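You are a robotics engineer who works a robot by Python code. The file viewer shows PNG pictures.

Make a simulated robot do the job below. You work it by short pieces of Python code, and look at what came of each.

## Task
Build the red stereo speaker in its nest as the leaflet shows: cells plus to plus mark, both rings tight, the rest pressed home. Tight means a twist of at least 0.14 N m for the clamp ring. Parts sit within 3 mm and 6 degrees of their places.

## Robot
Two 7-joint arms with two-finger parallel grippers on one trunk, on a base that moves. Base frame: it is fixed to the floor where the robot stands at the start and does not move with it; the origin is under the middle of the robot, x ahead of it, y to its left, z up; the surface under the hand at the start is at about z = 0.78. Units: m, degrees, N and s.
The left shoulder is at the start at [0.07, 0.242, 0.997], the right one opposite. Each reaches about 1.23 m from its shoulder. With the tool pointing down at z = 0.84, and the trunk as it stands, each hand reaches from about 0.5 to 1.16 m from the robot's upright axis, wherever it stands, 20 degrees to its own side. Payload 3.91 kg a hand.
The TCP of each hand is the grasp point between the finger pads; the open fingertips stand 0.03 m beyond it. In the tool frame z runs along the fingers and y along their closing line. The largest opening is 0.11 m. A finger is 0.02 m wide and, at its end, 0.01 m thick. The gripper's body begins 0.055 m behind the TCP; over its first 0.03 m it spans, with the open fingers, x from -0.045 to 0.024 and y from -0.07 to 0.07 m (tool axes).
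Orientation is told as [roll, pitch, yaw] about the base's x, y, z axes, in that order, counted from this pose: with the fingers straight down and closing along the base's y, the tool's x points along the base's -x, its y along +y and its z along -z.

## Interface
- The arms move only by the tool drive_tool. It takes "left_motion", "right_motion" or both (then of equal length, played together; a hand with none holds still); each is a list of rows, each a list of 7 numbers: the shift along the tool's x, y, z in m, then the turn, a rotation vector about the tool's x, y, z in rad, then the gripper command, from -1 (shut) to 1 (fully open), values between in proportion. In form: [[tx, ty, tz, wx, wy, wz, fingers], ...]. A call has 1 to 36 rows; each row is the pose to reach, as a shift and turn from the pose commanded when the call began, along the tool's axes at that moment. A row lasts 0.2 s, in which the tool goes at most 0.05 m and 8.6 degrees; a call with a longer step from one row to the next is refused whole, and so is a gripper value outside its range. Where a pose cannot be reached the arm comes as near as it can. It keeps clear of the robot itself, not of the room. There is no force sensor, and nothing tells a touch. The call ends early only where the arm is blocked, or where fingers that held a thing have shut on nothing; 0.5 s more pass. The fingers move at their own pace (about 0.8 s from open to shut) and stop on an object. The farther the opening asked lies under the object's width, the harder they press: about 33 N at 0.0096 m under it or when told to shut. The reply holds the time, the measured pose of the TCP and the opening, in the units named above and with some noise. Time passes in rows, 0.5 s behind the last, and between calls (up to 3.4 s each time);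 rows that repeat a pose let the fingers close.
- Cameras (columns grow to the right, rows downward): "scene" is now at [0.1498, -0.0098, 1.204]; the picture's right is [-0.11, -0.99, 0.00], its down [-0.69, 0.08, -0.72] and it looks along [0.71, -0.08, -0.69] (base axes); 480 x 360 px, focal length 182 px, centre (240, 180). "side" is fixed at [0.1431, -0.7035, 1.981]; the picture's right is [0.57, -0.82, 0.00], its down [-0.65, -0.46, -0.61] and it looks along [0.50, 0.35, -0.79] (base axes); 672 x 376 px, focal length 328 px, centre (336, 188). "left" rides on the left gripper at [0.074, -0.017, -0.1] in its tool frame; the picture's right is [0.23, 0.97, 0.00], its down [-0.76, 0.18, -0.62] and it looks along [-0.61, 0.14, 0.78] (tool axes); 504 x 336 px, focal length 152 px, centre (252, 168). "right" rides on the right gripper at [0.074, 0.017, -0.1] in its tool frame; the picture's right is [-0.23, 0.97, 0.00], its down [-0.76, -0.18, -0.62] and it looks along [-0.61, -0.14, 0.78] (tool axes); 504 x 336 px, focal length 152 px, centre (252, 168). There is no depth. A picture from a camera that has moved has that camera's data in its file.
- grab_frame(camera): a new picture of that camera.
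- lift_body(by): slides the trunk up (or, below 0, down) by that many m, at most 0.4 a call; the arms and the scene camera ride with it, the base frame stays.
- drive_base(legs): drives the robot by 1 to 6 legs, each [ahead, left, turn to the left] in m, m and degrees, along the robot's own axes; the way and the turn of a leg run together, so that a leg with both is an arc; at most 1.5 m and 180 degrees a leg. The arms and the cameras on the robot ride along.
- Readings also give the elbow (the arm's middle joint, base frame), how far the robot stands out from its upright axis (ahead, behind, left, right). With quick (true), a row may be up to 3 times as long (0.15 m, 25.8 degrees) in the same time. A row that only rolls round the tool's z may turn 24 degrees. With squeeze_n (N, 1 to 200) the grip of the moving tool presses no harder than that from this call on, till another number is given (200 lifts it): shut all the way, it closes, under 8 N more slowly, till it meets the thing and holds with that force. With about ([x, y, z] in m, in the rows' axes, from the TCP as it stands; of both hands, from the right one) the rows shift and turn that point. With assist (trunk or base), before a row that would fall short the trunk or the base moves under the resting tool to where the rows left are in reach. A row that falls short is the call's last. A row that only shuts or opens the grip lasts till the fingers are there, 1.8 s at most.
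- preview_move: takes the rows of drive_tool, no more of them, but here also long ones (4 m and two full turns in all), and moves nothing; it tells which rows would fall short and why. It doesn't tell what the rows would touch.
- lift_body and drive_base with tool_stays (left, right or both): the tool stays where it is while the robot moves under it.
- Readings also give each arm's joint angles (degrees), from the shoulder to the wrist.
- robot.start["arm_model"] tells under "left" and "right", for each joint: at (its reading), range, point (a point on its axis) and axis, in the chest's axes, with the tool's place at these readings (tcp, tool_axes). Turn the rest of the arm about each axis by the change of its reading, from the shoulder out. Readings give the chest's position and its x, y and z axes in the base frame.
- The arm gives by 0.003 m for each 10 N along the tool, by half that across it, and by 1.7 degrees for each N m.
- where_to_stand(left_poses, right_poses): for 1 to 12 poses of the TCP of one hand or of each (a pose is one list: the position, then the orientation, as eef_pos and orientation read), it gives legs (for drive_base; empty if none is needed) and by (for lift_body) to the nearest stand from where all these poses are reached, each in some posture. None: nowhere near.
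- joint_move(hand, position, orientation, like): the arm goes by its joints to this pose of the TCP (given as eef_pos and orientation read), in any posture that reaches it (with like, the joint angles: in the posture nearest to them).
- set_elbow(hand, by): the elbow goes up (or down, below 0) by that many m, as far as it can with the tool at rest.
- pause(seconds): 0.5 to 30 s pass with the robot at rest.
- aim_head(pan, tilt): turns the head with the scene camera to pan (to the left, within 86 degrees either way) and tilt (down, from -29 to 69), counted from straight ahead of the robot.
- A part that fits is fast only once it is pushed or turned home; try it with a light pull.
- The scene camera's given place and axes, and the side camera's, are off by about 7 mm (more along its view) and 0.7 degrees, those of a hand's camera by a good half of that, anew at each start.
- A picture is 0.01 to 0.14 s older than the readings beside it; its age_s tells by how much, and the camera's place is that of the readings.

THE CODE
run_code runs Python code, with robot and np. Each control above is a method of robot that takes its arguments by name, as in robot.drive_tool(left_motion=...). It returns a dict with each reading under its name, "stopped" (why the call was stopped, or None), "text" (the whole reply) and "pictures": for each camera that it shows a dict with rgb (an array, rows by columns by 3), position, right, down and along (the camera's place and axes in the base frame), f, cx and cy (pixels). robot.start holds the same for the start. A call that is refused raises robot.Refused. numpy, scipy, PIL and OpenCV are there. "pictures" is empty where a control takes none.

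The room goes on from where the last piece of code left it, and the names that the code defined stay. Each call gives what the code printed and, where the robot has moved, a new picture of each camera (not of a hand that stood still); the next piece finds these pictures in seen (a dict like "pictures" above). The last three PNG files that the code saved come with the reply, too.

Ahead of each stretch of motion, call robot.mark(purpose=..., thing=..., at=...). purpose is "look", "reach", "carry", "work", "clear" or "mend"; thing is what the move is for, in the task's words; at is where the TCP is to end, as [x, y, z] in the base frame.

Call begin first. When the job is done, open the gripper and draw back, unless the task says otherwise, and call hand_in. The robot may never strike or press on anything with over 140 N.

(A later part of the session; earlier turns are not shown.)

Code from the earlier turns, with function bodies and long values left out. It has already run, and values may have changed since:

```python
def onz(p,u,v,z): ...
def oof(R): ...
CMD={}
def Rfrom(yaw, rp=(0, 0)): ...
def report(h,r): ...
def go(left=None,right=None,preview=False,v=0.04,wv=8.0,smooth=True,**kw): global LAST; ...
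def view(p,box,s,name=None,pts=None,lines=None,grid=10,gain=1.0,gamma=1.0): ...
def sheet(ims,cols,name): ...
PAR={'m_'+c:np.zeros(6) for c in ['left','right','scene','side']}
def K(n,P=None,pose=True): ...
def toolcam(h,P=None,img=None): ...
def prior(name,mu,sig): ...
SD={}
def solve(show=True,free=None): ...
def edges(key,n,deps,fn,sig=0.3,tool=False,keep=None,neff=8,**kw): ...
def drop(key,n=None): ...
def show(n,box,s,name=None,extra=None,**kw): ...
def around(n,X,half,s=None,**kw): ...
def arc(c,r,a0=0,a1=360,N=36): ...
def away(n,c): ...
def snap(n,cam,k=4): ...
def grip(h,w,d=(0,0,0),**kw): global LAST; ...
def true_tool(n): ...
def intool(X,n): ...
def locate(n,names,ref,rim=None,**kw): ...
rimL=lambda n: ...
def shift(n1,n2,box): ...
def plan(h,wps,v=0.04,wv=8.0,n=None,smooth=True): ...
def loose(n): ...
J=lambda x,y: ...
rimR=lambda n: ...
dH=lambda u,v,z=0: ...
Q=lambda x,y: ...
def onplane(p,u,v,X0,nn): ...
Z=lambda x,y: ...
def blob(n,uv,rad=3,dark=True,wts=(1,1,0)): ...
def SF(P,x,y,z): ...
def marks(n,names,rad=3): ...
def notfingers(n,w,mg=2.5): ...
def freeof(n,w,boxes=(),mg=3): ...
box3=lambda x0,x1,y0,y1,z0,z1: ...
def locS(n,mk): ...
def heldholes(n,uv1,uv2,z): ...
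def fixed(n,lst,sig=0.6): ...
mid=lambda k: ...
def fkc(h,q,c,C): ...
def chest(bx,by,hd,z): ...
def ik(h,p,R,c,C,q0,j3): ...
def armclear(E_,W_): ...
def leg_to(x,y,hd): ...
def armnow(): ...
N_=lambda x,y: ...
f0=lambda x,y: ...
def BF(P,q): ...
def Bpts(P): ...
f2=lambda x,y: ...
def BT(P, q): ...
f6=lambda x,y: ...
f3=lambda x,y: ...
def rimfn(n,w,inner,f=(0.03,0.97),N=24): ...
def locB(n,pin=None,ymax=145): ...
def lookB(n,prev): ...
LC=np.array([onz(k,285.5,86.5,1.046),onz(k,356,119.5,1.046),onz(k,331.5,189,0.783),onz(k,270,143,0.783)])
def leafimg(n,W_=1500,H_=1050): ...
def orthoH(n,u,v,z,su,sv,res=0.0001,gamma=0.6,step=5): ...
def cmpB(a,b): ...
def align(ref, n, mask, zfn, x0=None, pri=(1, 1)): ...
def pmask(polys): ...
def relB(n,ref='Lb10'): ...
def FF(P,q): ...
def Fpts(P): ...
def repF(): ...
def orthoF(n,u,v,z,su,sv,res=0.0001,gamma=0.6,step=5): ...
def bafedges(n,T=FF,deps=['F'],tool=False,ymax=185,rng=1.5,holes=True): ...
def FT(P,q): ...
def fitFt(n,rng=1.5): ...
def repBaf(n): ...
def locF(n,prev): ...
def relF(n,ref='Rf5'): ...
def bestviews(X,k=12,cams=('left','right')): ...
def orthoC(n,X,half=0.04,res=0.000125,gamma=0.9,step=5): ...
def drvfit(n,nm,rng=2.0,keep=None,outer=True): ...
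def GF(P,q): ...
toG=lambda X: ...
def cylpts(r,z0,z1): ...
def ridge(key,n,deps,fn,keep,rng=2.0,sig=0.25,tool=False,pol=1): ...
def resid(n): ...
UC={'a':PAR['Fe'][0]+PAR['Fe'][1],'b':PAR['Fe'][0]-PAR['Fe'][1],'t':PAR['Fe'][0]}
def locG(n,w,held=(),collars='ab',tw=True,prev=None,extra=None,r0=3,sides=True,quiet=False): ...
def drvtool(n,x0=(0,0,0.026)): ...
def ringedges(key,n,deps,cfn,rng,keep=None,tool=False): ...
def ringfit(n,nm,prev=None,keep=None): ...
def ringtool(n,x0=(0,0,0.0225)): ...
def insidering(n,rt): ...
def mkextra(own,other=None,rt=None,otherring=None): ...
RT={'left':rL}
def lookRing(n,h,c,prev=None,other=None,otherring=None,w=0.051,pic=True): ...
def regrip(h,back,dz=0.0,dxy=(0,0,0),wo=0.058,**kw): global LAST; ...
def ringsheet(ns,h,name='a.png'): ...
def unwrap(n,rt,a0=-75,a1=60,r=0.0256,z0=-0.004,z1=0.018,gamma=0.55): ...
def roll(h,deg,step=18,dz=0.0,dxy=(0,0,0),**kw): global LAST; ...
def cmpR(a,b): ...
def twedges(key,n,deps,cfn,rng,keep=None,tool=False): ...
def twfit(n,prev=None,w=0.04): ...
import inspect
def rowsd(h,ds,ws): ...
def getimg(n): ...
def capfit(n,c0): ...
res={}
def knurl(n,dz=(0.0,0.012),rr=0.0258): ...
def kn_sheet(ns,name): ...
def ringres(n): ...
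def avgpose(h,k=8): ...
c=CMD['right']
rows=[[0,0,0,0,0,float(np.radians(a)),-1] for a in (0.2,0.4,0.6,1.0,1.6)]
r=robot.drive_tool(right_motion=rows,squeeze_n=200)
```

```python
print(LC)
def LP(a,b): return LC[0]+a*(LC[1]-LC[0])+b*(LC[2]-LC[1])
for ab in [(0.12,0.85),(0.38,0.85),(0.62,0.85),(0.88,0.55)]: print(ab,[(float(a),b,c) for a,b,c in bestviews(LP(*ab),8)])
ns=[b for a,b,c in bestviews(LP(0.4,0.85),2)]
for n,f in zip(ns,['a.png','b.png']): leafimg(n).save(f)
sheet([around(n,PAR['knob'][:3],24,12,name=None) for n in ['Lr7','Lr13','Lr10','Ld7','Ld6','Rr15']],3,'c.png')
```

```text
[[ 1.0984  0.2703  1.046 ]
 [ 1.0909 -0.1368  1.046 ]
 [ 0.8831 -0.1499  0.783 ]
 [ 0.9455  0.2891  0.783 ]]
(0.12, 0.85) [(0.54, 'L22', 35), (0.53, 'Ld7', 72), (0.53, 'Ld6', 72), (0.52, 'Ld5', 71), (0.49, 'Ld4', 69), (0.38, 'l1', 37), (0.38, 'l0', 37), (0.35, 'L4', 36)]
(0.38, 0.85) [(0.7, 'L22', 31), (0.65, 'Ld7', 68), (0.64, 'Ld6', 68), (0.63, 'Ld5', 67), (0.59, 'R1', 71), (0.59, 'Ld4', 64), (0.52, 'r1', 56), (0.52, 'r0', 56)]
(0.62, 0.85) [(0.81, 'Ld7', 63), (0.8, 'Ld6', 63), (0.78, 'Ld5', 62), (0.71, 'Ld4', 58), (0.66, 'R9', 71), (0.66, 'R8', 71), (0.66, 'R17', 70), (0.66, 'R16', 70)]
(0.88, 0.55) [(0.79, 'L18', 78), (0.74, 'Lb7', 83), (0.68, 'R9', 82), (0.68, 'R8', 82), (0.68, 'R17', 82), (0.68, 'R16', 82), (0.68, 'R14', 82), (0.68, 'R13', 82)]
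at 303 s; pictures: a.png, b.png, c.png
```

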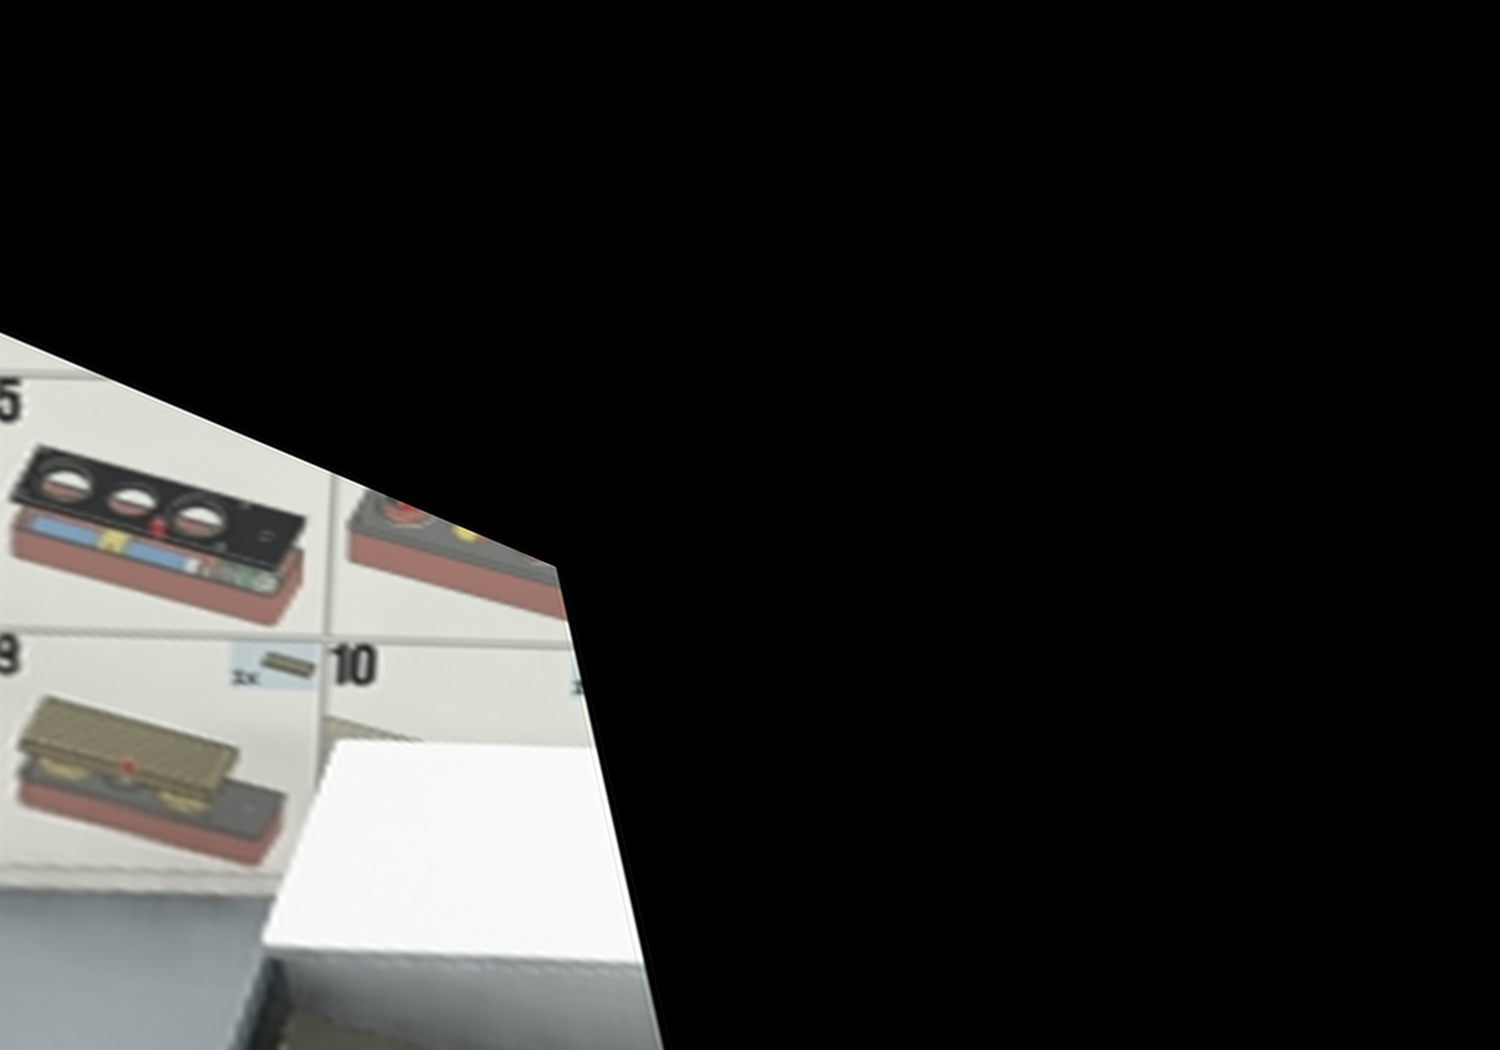

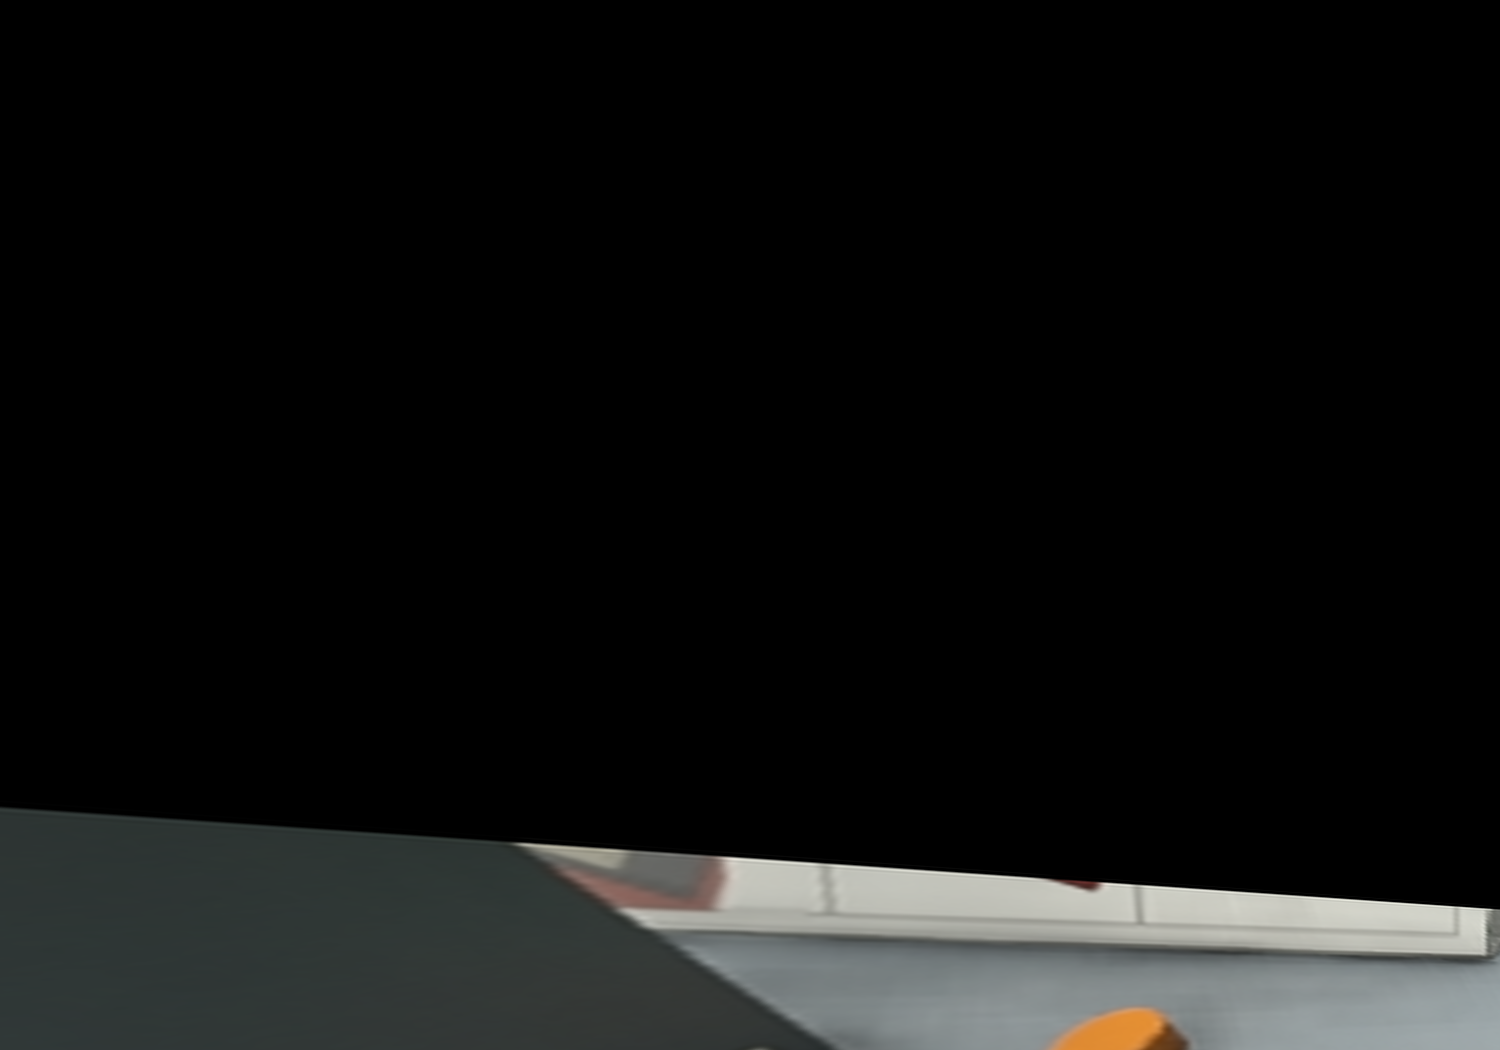

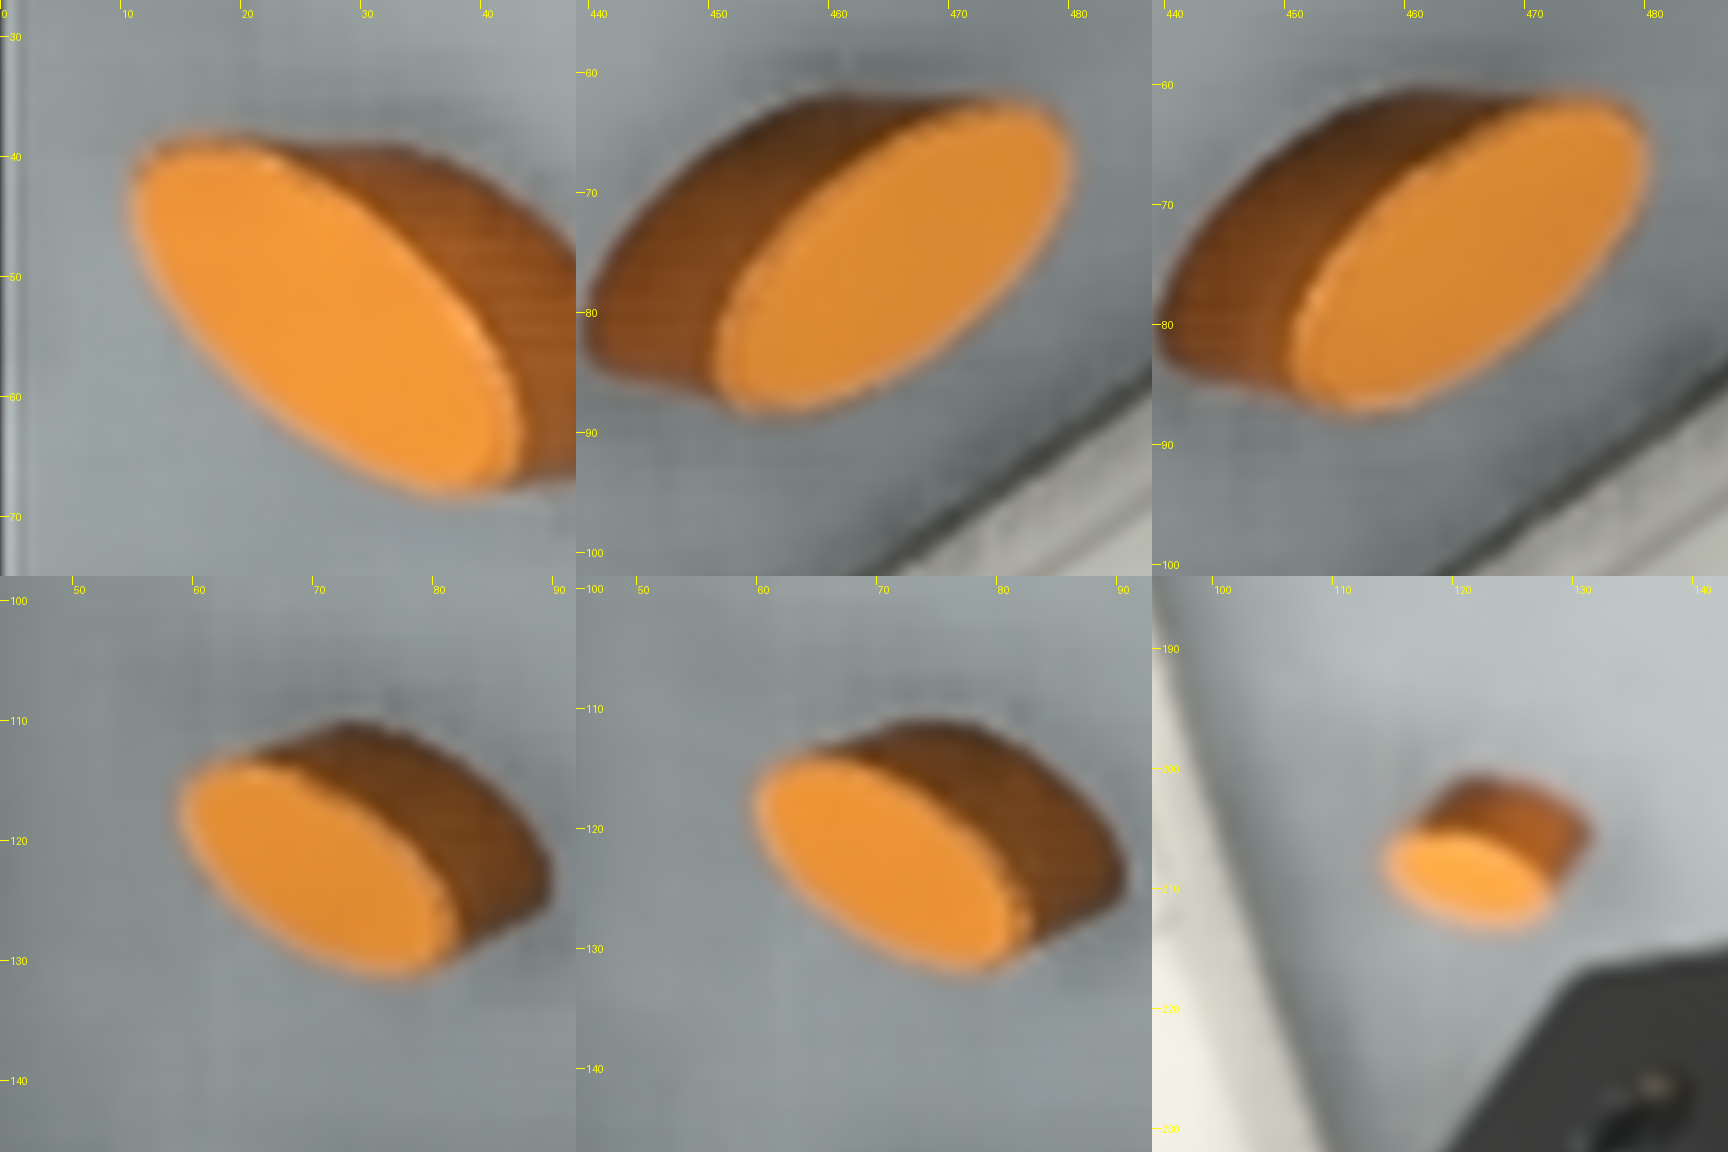

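```python
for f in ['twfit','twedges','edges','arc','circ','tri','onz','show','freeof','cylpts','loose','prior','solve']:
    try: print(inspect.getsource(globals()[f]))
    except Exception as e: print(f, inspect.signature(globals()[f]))
print(onz(K('Lr13'),(469,101),0.7814),onz(K('Lr13'),(487,84),0.7814))
snap('sc_k','scene',8);snap('sd_k','side',8)
around('sc_k',np.array([0.85,0.0,0.83]),50,9,name='a.png');around('sd_k',np.array([0.85,0.0,0.83]),50,9,name='b.png')
view(K('Lr13'),np.array([0,0,504,336]),3,'c.png',grid=20)
```

```text
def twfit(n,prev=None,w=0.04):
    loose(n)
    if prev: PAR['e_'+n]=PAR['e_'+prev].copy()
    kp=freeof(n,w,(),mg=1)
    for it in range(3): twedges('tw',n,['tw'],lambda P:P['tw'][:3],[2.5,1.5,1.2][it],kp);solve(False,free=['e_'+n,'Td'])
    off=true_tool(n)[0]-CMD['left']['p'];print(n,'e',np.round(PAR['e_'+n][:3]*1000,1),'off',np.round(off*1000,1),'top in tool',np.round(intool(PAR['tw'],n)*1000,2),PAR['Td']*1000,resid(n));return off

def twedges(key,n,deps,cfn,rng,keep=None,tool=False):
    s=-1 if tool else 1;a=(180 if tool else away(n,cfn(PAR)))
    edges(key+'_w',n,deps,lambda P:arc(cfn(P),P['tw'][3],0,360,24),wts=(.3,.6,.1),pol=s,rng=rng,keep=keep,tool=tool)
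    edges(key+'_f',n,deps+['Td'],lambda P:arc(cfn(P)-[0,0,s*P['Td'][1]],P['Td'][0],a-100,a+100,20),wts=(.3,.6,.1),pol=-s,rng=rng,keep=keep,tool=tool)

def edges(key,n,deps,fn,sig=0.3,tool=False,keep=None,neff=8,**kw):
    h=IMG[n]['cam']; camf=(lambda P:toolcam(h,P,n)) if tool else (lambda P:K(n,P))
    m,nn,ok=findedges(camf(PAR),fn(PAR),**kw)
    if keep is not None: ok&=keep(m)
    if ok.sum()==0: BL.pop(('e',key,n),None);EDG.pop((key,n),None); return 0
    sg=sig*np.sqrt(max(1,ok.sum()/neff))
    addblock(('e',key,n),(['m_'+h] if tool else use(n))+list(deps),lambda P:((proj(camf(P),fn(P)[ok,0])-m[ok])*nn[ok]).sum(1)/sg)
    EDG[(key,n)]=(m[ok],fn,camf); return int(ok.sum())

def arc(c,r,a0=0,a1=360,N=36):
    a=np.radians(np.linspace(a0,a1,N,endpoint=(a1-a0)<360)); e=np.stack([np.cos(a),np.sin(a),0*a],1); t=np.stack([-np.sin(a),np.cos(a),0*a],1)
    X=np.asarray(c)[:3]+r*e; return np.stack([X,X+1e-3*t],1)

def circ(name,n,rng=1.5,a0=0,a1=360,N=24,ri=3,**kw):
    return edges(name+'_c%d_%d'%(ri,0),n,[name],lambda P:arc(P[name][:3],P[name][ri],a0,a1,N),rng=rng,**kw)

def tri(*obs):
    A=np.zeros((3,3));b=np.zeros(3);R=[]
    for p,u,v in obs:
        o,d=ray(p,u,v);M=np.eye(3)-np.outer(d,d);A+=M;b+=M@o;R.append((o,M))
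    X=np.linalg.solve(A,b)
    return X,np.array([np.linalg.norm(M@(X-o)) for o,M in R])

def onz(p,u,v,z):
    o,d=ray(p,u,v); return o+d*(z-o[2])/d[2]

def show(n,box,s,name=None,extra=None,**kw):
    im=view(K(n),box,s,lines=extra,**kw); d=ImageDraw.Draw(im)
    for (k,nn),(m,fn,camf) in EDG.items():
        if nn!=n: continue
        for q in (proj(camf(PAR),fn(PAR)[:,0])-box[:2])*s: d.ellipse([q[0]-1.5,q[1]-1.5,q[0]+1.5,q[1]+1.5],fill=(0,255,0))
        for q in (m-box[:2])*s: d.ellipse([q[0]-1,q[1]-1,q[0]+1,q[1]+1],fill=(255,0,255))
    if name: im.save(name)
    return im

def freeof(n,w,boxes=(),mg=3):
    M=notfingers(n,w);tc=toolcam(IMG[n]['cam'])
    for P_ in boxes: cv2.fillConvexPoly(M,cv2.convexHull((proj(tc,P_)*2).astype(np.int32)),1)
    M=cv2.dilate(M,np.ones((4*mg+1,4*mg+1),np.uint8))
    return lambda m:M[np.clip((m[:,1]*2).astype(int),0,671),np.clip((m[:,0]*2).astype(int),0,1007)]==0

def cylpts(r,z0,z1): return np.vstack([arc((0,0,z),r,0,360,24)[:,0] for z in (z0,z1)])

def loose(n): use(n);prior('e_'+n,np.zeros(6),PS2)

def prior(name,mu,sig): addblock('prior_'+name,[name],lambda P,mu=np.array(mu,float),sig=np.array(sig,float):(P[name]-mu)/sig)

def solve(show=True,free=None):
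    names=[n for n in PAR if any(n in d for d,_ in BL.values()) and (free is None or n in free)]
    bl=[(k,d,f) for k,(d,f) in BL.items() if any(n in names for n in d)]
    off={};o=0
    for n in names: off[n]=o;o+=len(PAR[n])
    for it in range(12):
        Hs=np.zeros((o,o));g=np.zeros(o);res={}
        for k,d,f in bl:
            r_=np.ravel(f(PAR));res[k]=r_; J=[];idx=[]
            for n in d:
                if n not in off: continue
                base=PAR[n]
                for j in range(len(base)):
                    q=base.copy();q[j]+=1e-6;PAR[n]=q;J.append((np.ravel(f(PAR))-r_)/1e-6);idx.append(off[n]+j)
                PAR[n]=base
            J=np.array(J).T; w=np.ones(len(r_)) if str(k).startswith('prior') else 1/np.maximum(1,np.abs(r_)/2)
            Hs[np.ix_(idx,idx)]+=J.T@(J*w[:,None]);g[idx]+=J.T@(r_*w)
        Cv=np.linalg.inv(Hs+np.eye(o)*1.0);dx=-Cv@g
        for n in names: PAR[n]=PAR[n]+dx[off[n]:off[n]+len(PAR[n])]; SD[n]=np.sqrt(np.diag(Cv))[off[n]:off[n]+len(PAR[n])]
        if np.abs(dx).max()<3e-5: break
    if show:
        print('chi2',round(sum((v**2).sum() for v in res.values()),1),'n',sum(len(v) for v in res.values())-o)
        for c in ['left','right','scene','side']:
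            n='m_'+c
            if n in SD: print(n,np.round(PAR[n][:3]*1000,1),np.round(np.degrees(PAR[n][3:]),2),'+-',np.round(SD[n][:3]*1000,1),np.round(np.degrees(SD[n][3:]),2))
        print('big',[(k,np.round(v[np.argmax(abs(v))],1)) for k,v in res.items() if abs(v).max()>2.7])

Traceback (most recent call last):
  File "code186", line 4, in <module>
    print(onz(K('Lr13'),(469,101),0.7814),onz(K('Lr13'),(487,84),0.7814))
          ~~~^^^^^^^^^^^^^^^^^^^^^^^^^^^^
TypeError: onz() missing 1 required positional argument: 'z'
at 303 s; pictures: none, as the robot has not moved
```

```python
print(onz(K('Lr13'),469,101,0.7814),onz(K('Lr13'),487,84,0.7814))
snap('sc_k','scene',8);snap('sd_k','side',8)
around('sc_k',np.array([0.85,0.0,0.83]),50,9,name='a.png');around('sd_k',np.array([0.85,0.0,0.83]),50,9,name='b.png')
view(K('Lr13'),np.array([0,0,504,336]),3,'c.png',grid=20)
def knedges(key,n,deps,cfn,rng,keep=None,tool=False,bottom=True):
    s=-1 if tool else 1;a=(180 if tool else away(n,cfn(PAR)))
    edges(key+'_f',n,deps,lambda P:arc(cfn(P),P['knob'][3],a-80,a+80,14),wts=(1,0,-1),pol=s,rng=rng,keep=keep,tool=tool)
    edges(key+'_n',n,deps,lambda P:arc(cfn(P),P['knob'][3],a+120,a+240,12),wts=(.3,.7,0),pol=s,rng=rng,keep=keep,tool=tool,sig=0.5)
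    if bottom: edges(key+'_b',n,deps,lambda P:arc(np.r_[cfn(P)[:2],0.7814],P['knob'][3],a+100,a+260,14),wts=(0,0,1),pol=-s,rng=rng,keep=keep,tool=tool)
for it in range(3):
    for n in ['Lr7','Lr13','Lr10','Ld7','Rr15']: knedges('kn',n,['knob'],lambda P:P['knob'][:3],[3,2,1.5][it])
    solve(False,free=['knob'])
print(PAR['knob'],SD['knob'],[resid(n) for n in ['Lr7','Rr15']])
```

```text
[ 0.9342 -0.0533  0.7814] [ 0.9289 -0.0345  0.7814]
[ 0.8822 -0.0484  0.7925  0.0121] [0.0001 0.0001 0.0001 0.    ] [{'G_dcb': (-0.25, 0.22), 'G_dca': (-0.03, 0.49), 'G_dsa': (0.16, 0.26), 'G_e1': (0.06, 0.16), 'G_e-1': (0.12, 0.0), 'G_tw': (0.33, 0.37), 'G_s-1': (0.05, 0.16), 'kn_f': (-1.59, 0.38), 'kn_n': (0.84, 0.61), 'kn_b': (1.8, 2.4)}, {'G_dca': (-0.07, 0.37), 'G_tw': (-0.09, 0.52), 'G_s-1': (0.06, 0.14), 'kn_f': (-0.15, 0.84), 'kn_n': (0.29, 0.38), 'kn_b': (0.49, 1.12)}]
at 303 s; pictures: a.png, b.png, c.png
```

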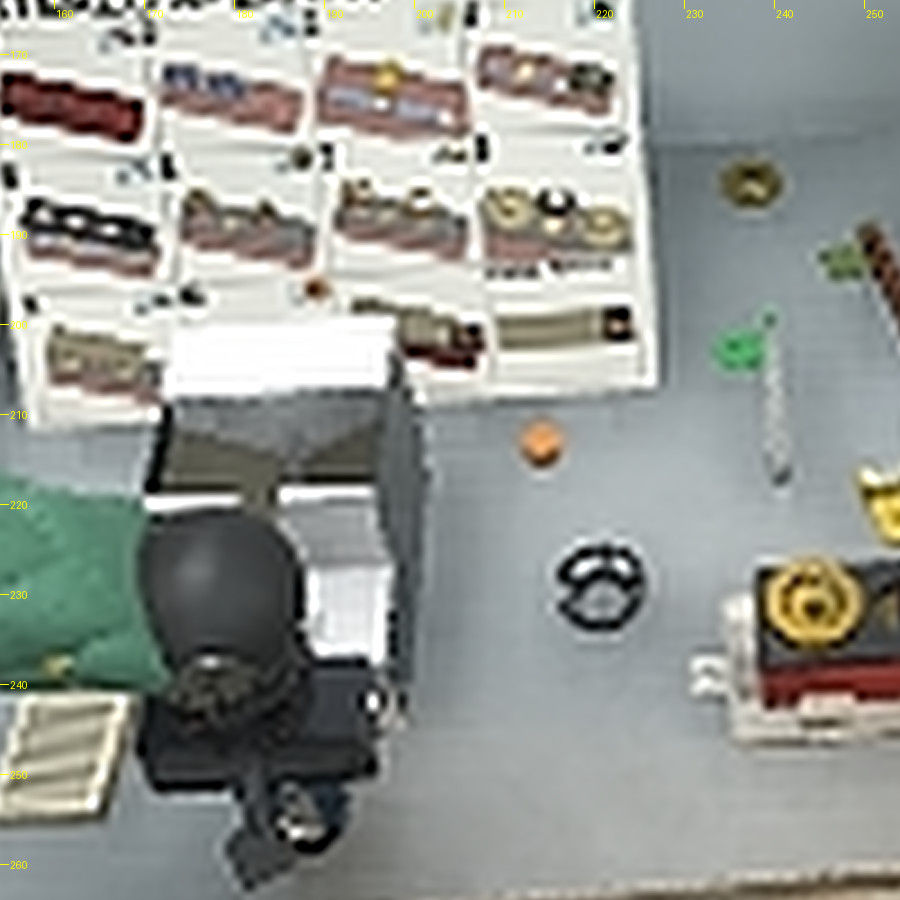

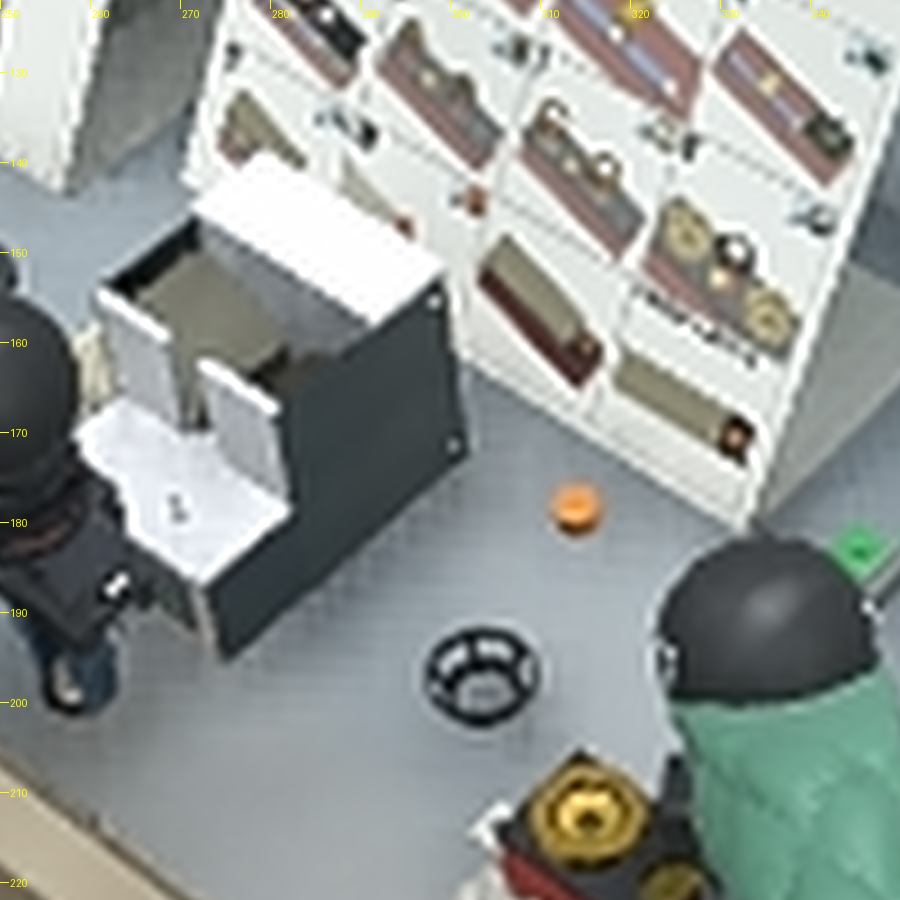

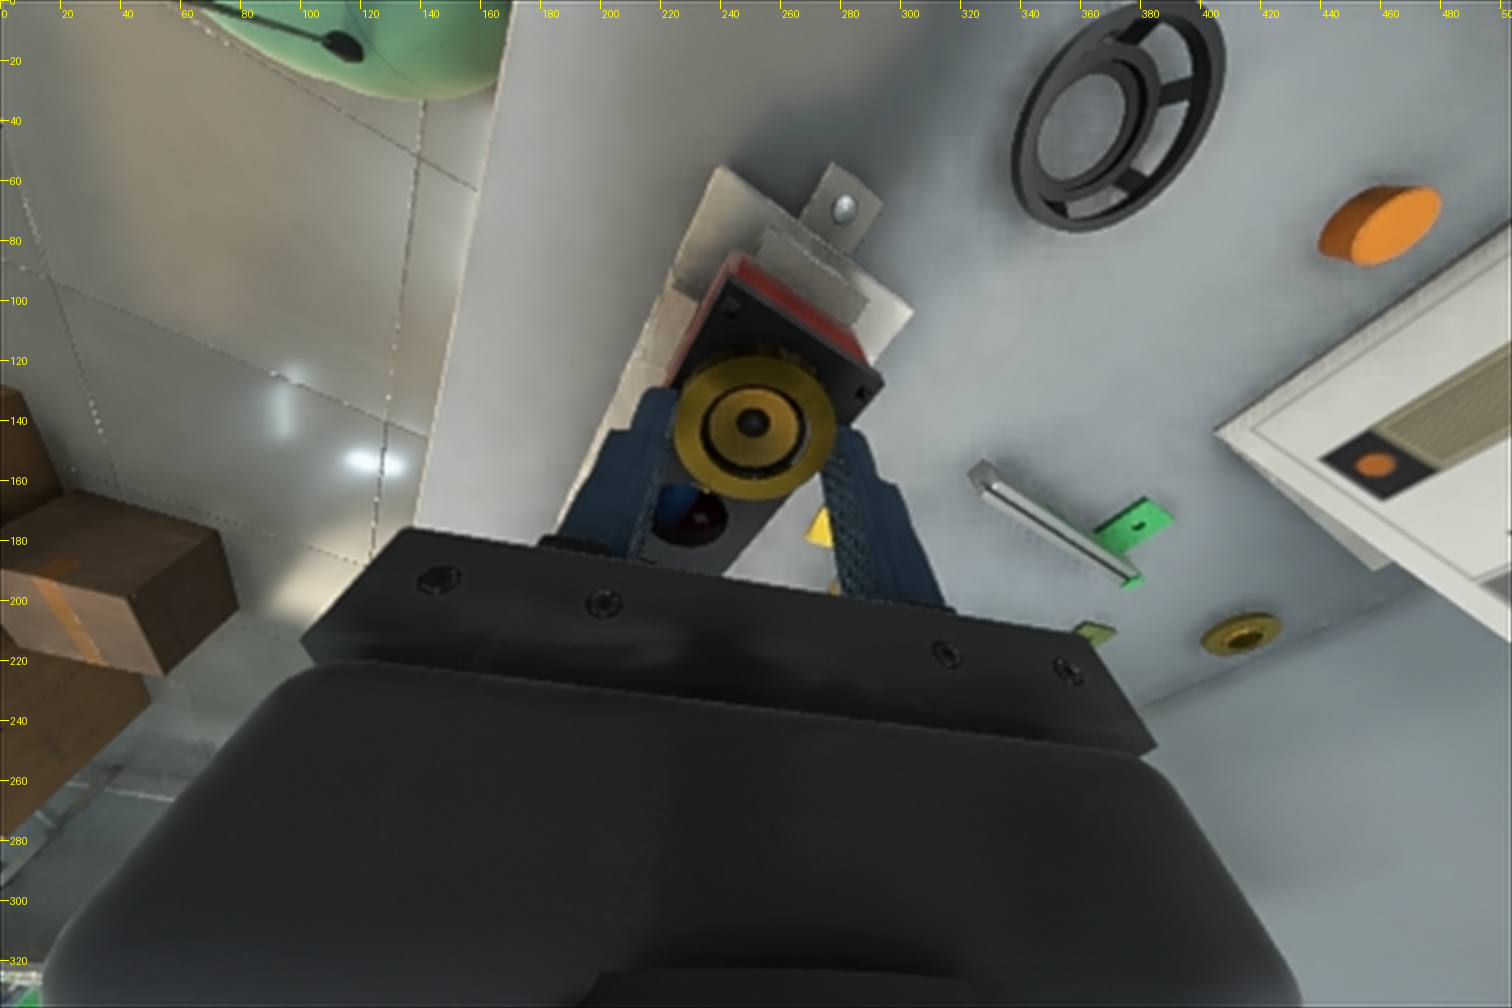

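```python
drop('kn_')
for n in ['Lr5','Lr8','Lr11','Ld5','Ld7']:
    print(n,np.round(PAR['e_'+n][:3]*1000,1),np.round(oof(true_tool(n)[1]),1))
pT=GF(PAR,(UC['t'],0,0.050));print(pT)
pl=CMD['left']['p'];pr=CMD['right']['p']
WL=[dict(d=(0,0,0.02),t=1.2),dict(p=(0.652,0.06,0.905),yaw=8),dict(p=(pT[0]-0.002,pT[1]+0.015,0.925),yaw=82),dict(p=pT+[0,0,0.014],yaw=86.1,t=1.0),dict(p=pT,t=1.0)]
WR=[dict(w=0.066,t=1.6,yaw=CMD['right']['yaw']+1),dict(d=(0,0,0.028),t=1.5),dict(p=(0.64,-0.35,0.92)),dict(p=(0.50,-0.41,0.89),yaw=-250,w=0.08),dict(t=6)]
X=go(left=WL,right=WR,preview=True)
for a,b in zip(X['left'],X['right']): print(np.round(a[:4],3),np.round(b[[0,1,2,3,6]],3),round(np.linalg.norm(a[:2]-b[:2]),3))
```

```text
Lr5 [0.4 0.7 1. ] [  -0.1   -0.2 -106.2]
Lr8 [ 0.6 -0.2 -1.2] [  -0.1   -0.  -105.8]
Lr11 [-1.1  0.8 -0.1] [  -0.    0. -106.]
Ld5 [ 0.2 -1.7 -0.8] [  0.   -0.  115.9]
Ld7 [-0.  -1.9 -0.3] [ -0.   -0.2 115.9]
[ 0.6981 -0.2535  0.8936]
17 rows: every row is in reach
[ 0.65   0.088  0.824 -4.   ] [   0.694   -0.307    0.881 -239.441    0.01 ] 0.398
[ 0.65   0.086  0.838 -3.072] [   0.694   -0.307    0.882 -239.02     0.038] 0.395
[0.651 0.077 0.865 0.755] [   0.694   -0.307    0.89  -238.673    0.061] 0.387
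[0.653 0.059 0.893 7.247] [   0.688   -0.312    0.904 -238.6      0.066] 0.373
[ 0.656  0.034  0.906 14.493] [   0.668   -0.328    0.914 -238.61     0.066] 0.361
[ 0.66   0.003  0.909 22.104] [   0.637   -0.349    0.916 -239.458    0.067] 0.353
[ 0.665 -0.028  0.911 29.731] [   0.602   -0.366    0.912 -241.66     0.07 ] 0.344
[ 0.67  -0.058  0.913 37.358] [   0.567   -0.381    0.904 -244.55     0.073] 0.339
[ 0.674 -0.089  0.915 44.985] [   0.532   -0.396    0.897 -247.418    0.077] 0.339
[ 0.679 -0.12   0.917 52.612] [   0.508   -0.407    0.892 -249.386    0.079] 0.334
[ 0.683 -0.151  0.919 60.238] [   0.5    -0.41    0.89 -250.      0.08] 0.317
[ 0.688 -0.181  0.921 67.865] [   0.5    -0.41    0.89 -250.      0.08] 0.296
[ 0.692 -0.212  0.923 75.442] [   0.5    -0.41    0.89 -250.      0.08] 0.276
[ 0.696 -0.237  0.919 81.769] [   0.5    -0.41    0.89 -250.      0.08] 0.261
[ 0.698 -0.25   0.907 85.208] [   0.5    -0.41    0.89 -250.      0.08] 0.254
[ 0.698 -0.254  0.897 86.1  ] [   0.5    -0.41    0.89 -250.      0.08] 0.252
[ 0.698 -0.254  0.894 86.1  ] [   0.5    -0.41    0.89 -250.      0.08] 0.252
at 303 s; pictures: scene, side
```

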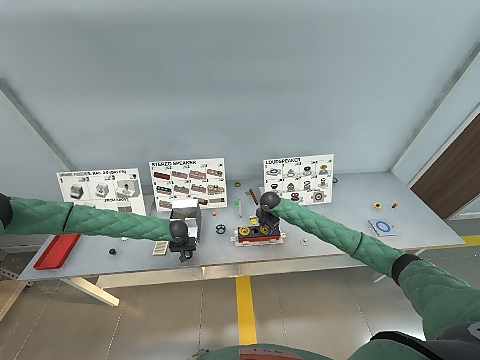

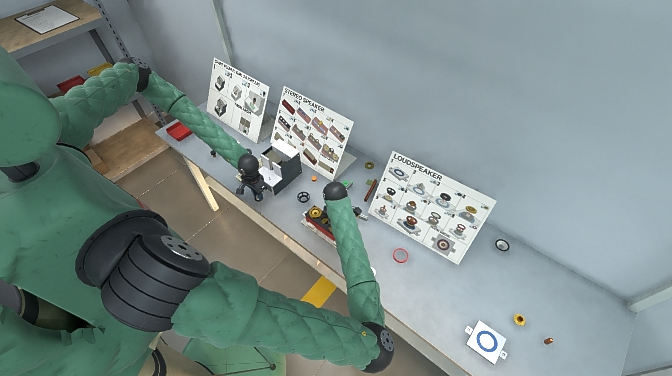

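```python
robot.mark(purpose='clear',thing='clamp ring (right)',at=[0.50,-0.41,0.89])
grip('right',0.064)
WR=[dict(d=(0,0,0.028),t=1.5),dict(p=(0.64,-0.35,0.92)),dict(p=(0.50,-0.41,0.89),yaw=-250),dict(t=6)]
robot.mark(purpose='carry',thing='tweeter',at=[float(x) for x in pT])
r=go(left=WL,right=WR)
snap('Lt4','left',8);snap('Rp1','right',8)
HT=[cylpts(0.0125,0.022,0.032),cylpts(0.020,0.030,0.039)]
t,R=locG('Lt4',0.0222,HT,collars='',tw=True,extra=mkextra(None,None,None,(UC['a'],0,0.0133)))
show('Lt4',np.array([170,40,330,200]),6,'a.png',gamma=0.6)
```

```text
right tcp [ 0.6953 -0.3063  0.8819] err mm [1.1 1.  0.4] read err [ 0.2  0.7 -0.9] rot err [-0.23  0.14  0.06] yaw -239.6 w 0.0646 
   q [25.9, 39.3, -51.0, 107.7, -135.7, 92.7, 108.1] elbow [0.3357, -0.6668, 1.0767] t 303.2
left tcp [ 0.6968 -0.2514  0.8942] err mm [-1.4  2.1  0.6] read err [ 0.5  0.9 -0.2] rot err [-0.09  0.11 -0.36] yaw 86.1 w 0.0222 
   q [66.2, 13.8, -102.5, 93.4, -115.4, 74.0, -7.0] elbow [0.634, 0.2262, 1.2383] t 307.7
right tcp [ 0.5002 -0.4086  0.8911] err mm [0.2 1.4 1.1] read err [0.5 1.6 0.5] rot err [0.09 0.17 0.2 ] yaw -250.0 w 0.0646 
   q [5.8, 58.6, -44.9, 128.0, -137.5, 84.0, 123.4] elbow [0.1775, -0.7906, 1.1614] t 307.7
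Lt4 e [ 1.5 -1.4 -0.2] [ 0.06 -0.24  0.24] +- [0.3  0.28 0.26] {'G_r_i': (-0.82, 1.4), 'G_r_of': (0.59, 0.17), 'G_e-1': (4.61, 0.0), 'G_r_on': (1.21, 0.13), 'G_s1': (0.39, 0.26), 'G_s-1': (0.69, 0.61)}
   tcp G [-21.97   0.2   50.49] true-cmd [-0.84  0.2   0.49]
at 308 s; pictures: scene, right, left, side, a.png
```

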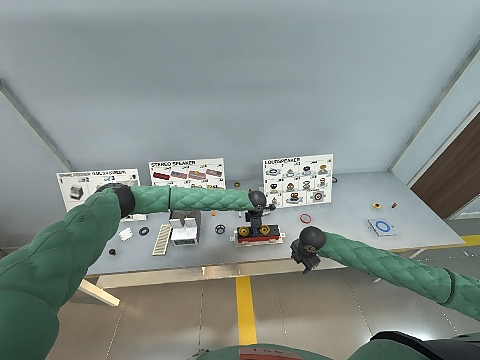

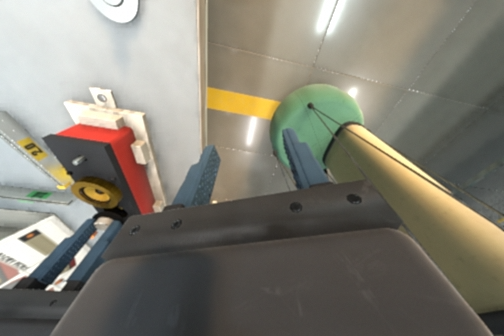

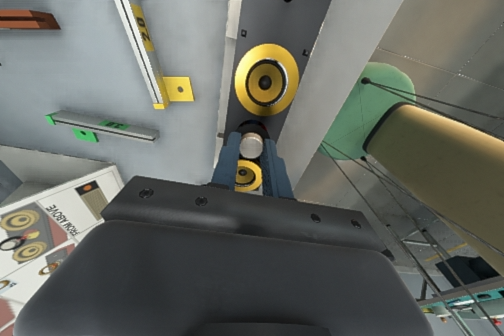

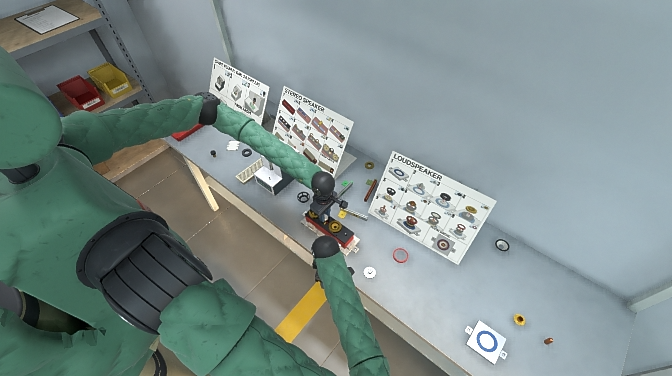

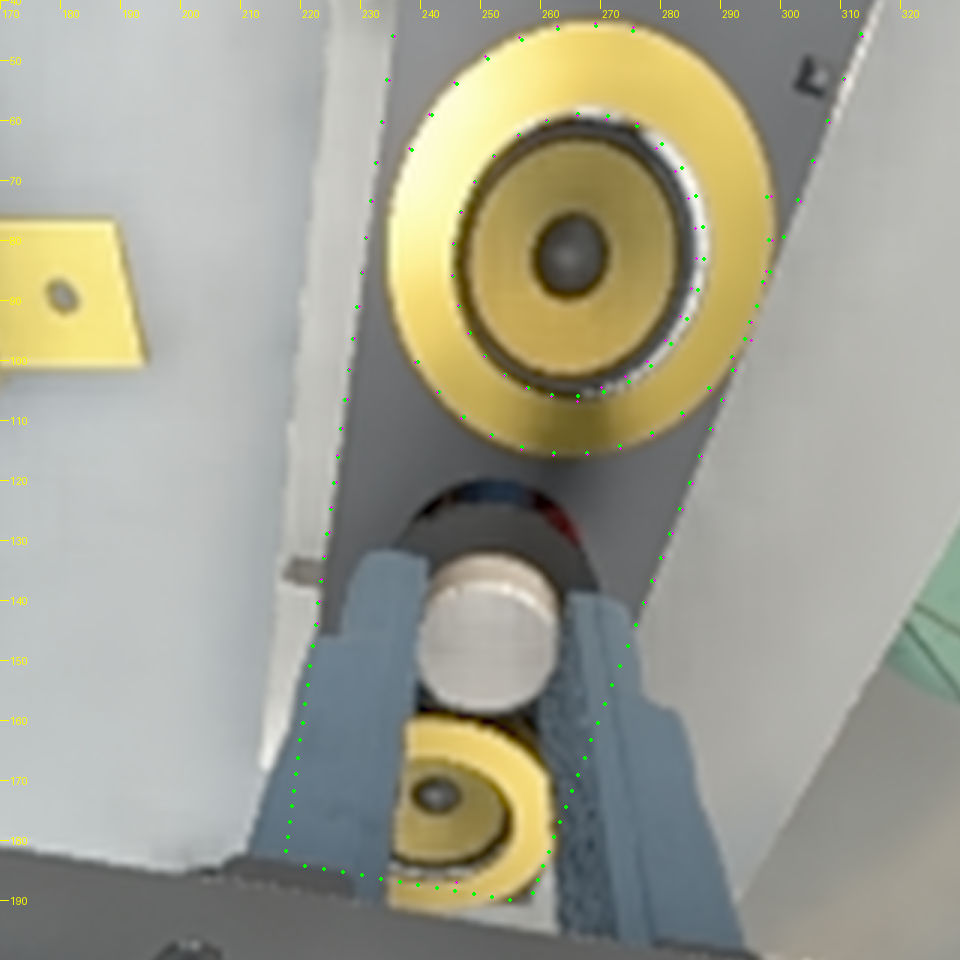

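```python
def twtool(n):
    PAR['Tt']=np.array([0,0,0.023]);prior('Tt',[0,0,0.0229],[.002,.001,.0007]);drop('Tt_');kp=freeof(n,0.0222,(),mg=0)
    for it in range(3):
        rg=[2,1.5,1.2][it]
        edges('Tt_f',n,['Tt'],lambda P:arc(P['Tt'],0.0117,110,250,14),wts=(.3,.6,.1),pol=-1,rng=rg,keep=kp,tool=True)
        edges('Tt_b',n,['Tt'],lambda P:arc(P['Tt']+[0,0,0.0079],0.0117,-70,50,14),wts=(.3,.6,.1),pol=-1,rng=rg,keep=kp,tool=True)
        solve(False,free=['Tt'])
    print('tweeter top in tool',np.round(PAR['Tt']*1000,2),np.round(SD['Tt']*1000,2));return PAR['Tt'].copy()
TT=twtool('Lt4')
ex0=mkextra(None,'a',None,None)
def exT(n,kp,rg):
    ex0(n,kp,rg)
    edges('G_tw',n,[],lambda P:GF(P,arc((UC['t'],0,0),0.0171,-35,35,10)),wts=(.3,.6,.1),rng=min(rg,1.5),keep=None)
drop('G_r_')
t,R=locG('Lt4',0.0222,HT,collars='',tw=False,extra=exT,prev='Lt4')
print('tweeter bottom - hole',np.round((toG(t+R@(TT+[0,0,0.0155]))-[UC['t'],0,0])*1000,2),np.round(np.degrees(R[:2,2]),2))
show('Lt4',np.array([220,105,285,170]),14,'a.png',gamma=0.6,extra=[(t+arc(TT+[0,0,z],r_,0,359.9,60)[:,0]@R.T,1) for r_,z in [(0.0117,0),(0.0196,0.0079)]])
around('Rp1',GF(PAR,(UC['t'],0,0.01)),30,15,name='b.png',gamma=0.5,extra=[(t+arc(TT+[0,0,z],r_,0,359.9,60)[:,0]@R.T,1) for r_,z in [(0.0117,0),(0.0196,0.0079)]]+[GF(PAR,arc((UC['t'],0,0),0.0171,0,359.9,60)[:,0])])
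```

```text
tweeter top in tool [ 1.4  -0.32 20.75] [0.3  0.16 0.51]
Lt4 e [ 1.9 -2.2  0. ] [ 0.2  -0.14  0.21] +- [0.31 0.28 0.27] {'Tt_f': (-0.83, 0.58), 'Tt_b': (-0.66, 0.3), 'G_dca': (0.06, 0.58), 'G_dsa': (0.28, 0.66), 'G_e-1': (4.01, 0.67), 'G_tw': (0.08, 0.25), 'G_s1': (0.0, 0.27), 'G_s-1': (0.59, 0.59)}
   tcp G [-21.4    0.49  50.85] true-cmd [-0.26  0.49  0.85]
tweeter bottom - hole [ 1.07  0.83 14.6 ] [0.03 0.11]
at 308 s; pictures: a.png, b.png
```

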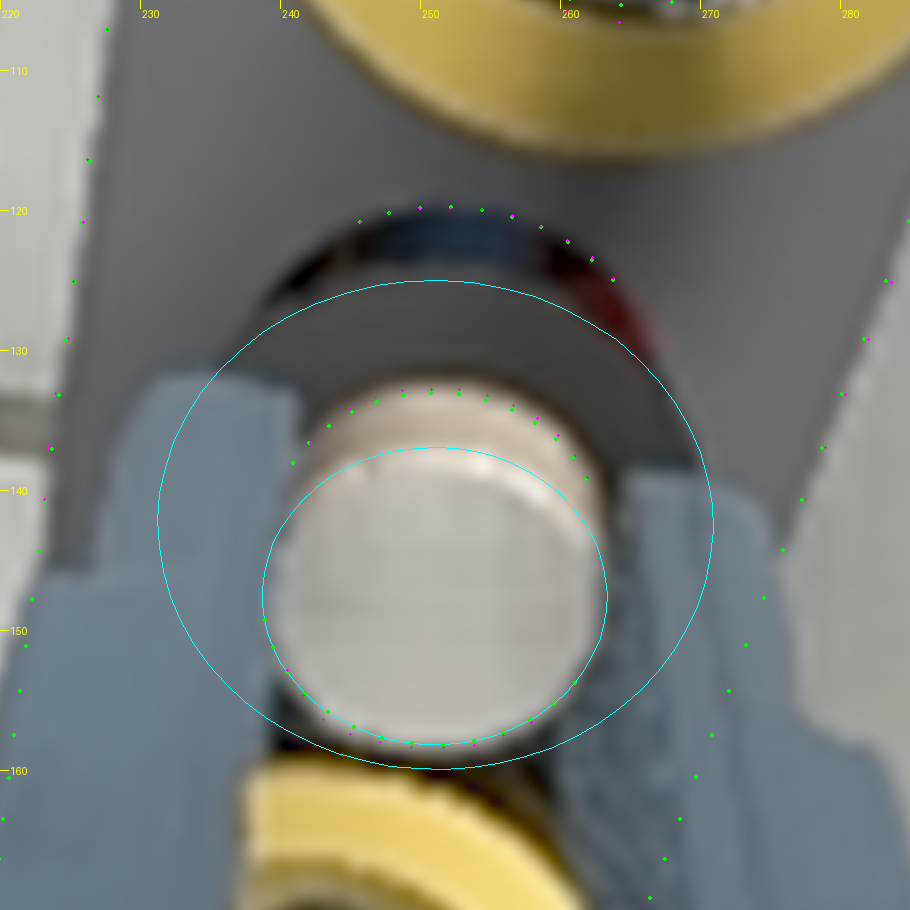

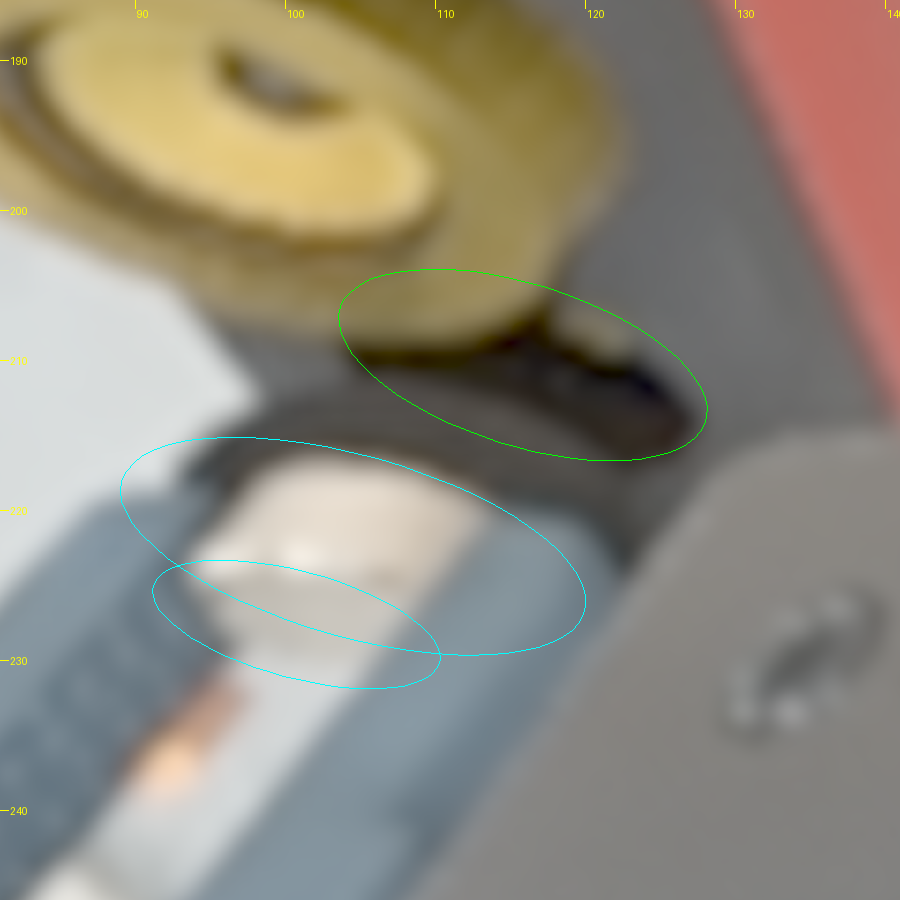

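```python
def cen(n,box,thr=0.5):
    im=getimg(n).mean(2);x0,y0,x1,y1=box;col=im[y0:y1,x0:x1].mean(1);return np.round(col)
print(cen('Lt3',(249,118,253,168)));print(cen('Lt4',(249,118,253,168)))
sheet([view(toolcam('left',img=n),np.array([225,115,280,170]),14,gamma=0.6,lines=[arc(np.array([-0.0001,0,0.0234])+[0,0,z],r_,0,359.9,60)[:,0] for r_,z in [(0.0117,0),(0.0196,0.0079)]]) for n in ['Lt3','Lt4']],2,'a.png')
```

```text
[ 86.  82.  75.  73.  72.  68.  28.  14.  16.  17.  16.  16.  15.   9.  55. 127. 121. 113. 119. 152. 138. 110. 104. 100.  99.  98.  94.  89.  85.
  84.  83.  82.  84.  81.  81.  80.  82.  82.  84.  85.  48.  58. 116. 114. 114. 116. 117. 119. 122. 125.]
[ 38.  30.  13.  12.  12.  16.  30.  32.  32.  31.  30.  30.  28.  20.  66. 148. 145. 136. 142. 186. 175. 155. 152. 151. 150. 146. 140. 141. 140.
 143. 140. 141. 140. 143. 143. 144. 145. 144. 152. 156.  79.  15.  12.  71. 151. 170. 163. 160. 162. 165.]
at 308 s; pictures: a.png
```

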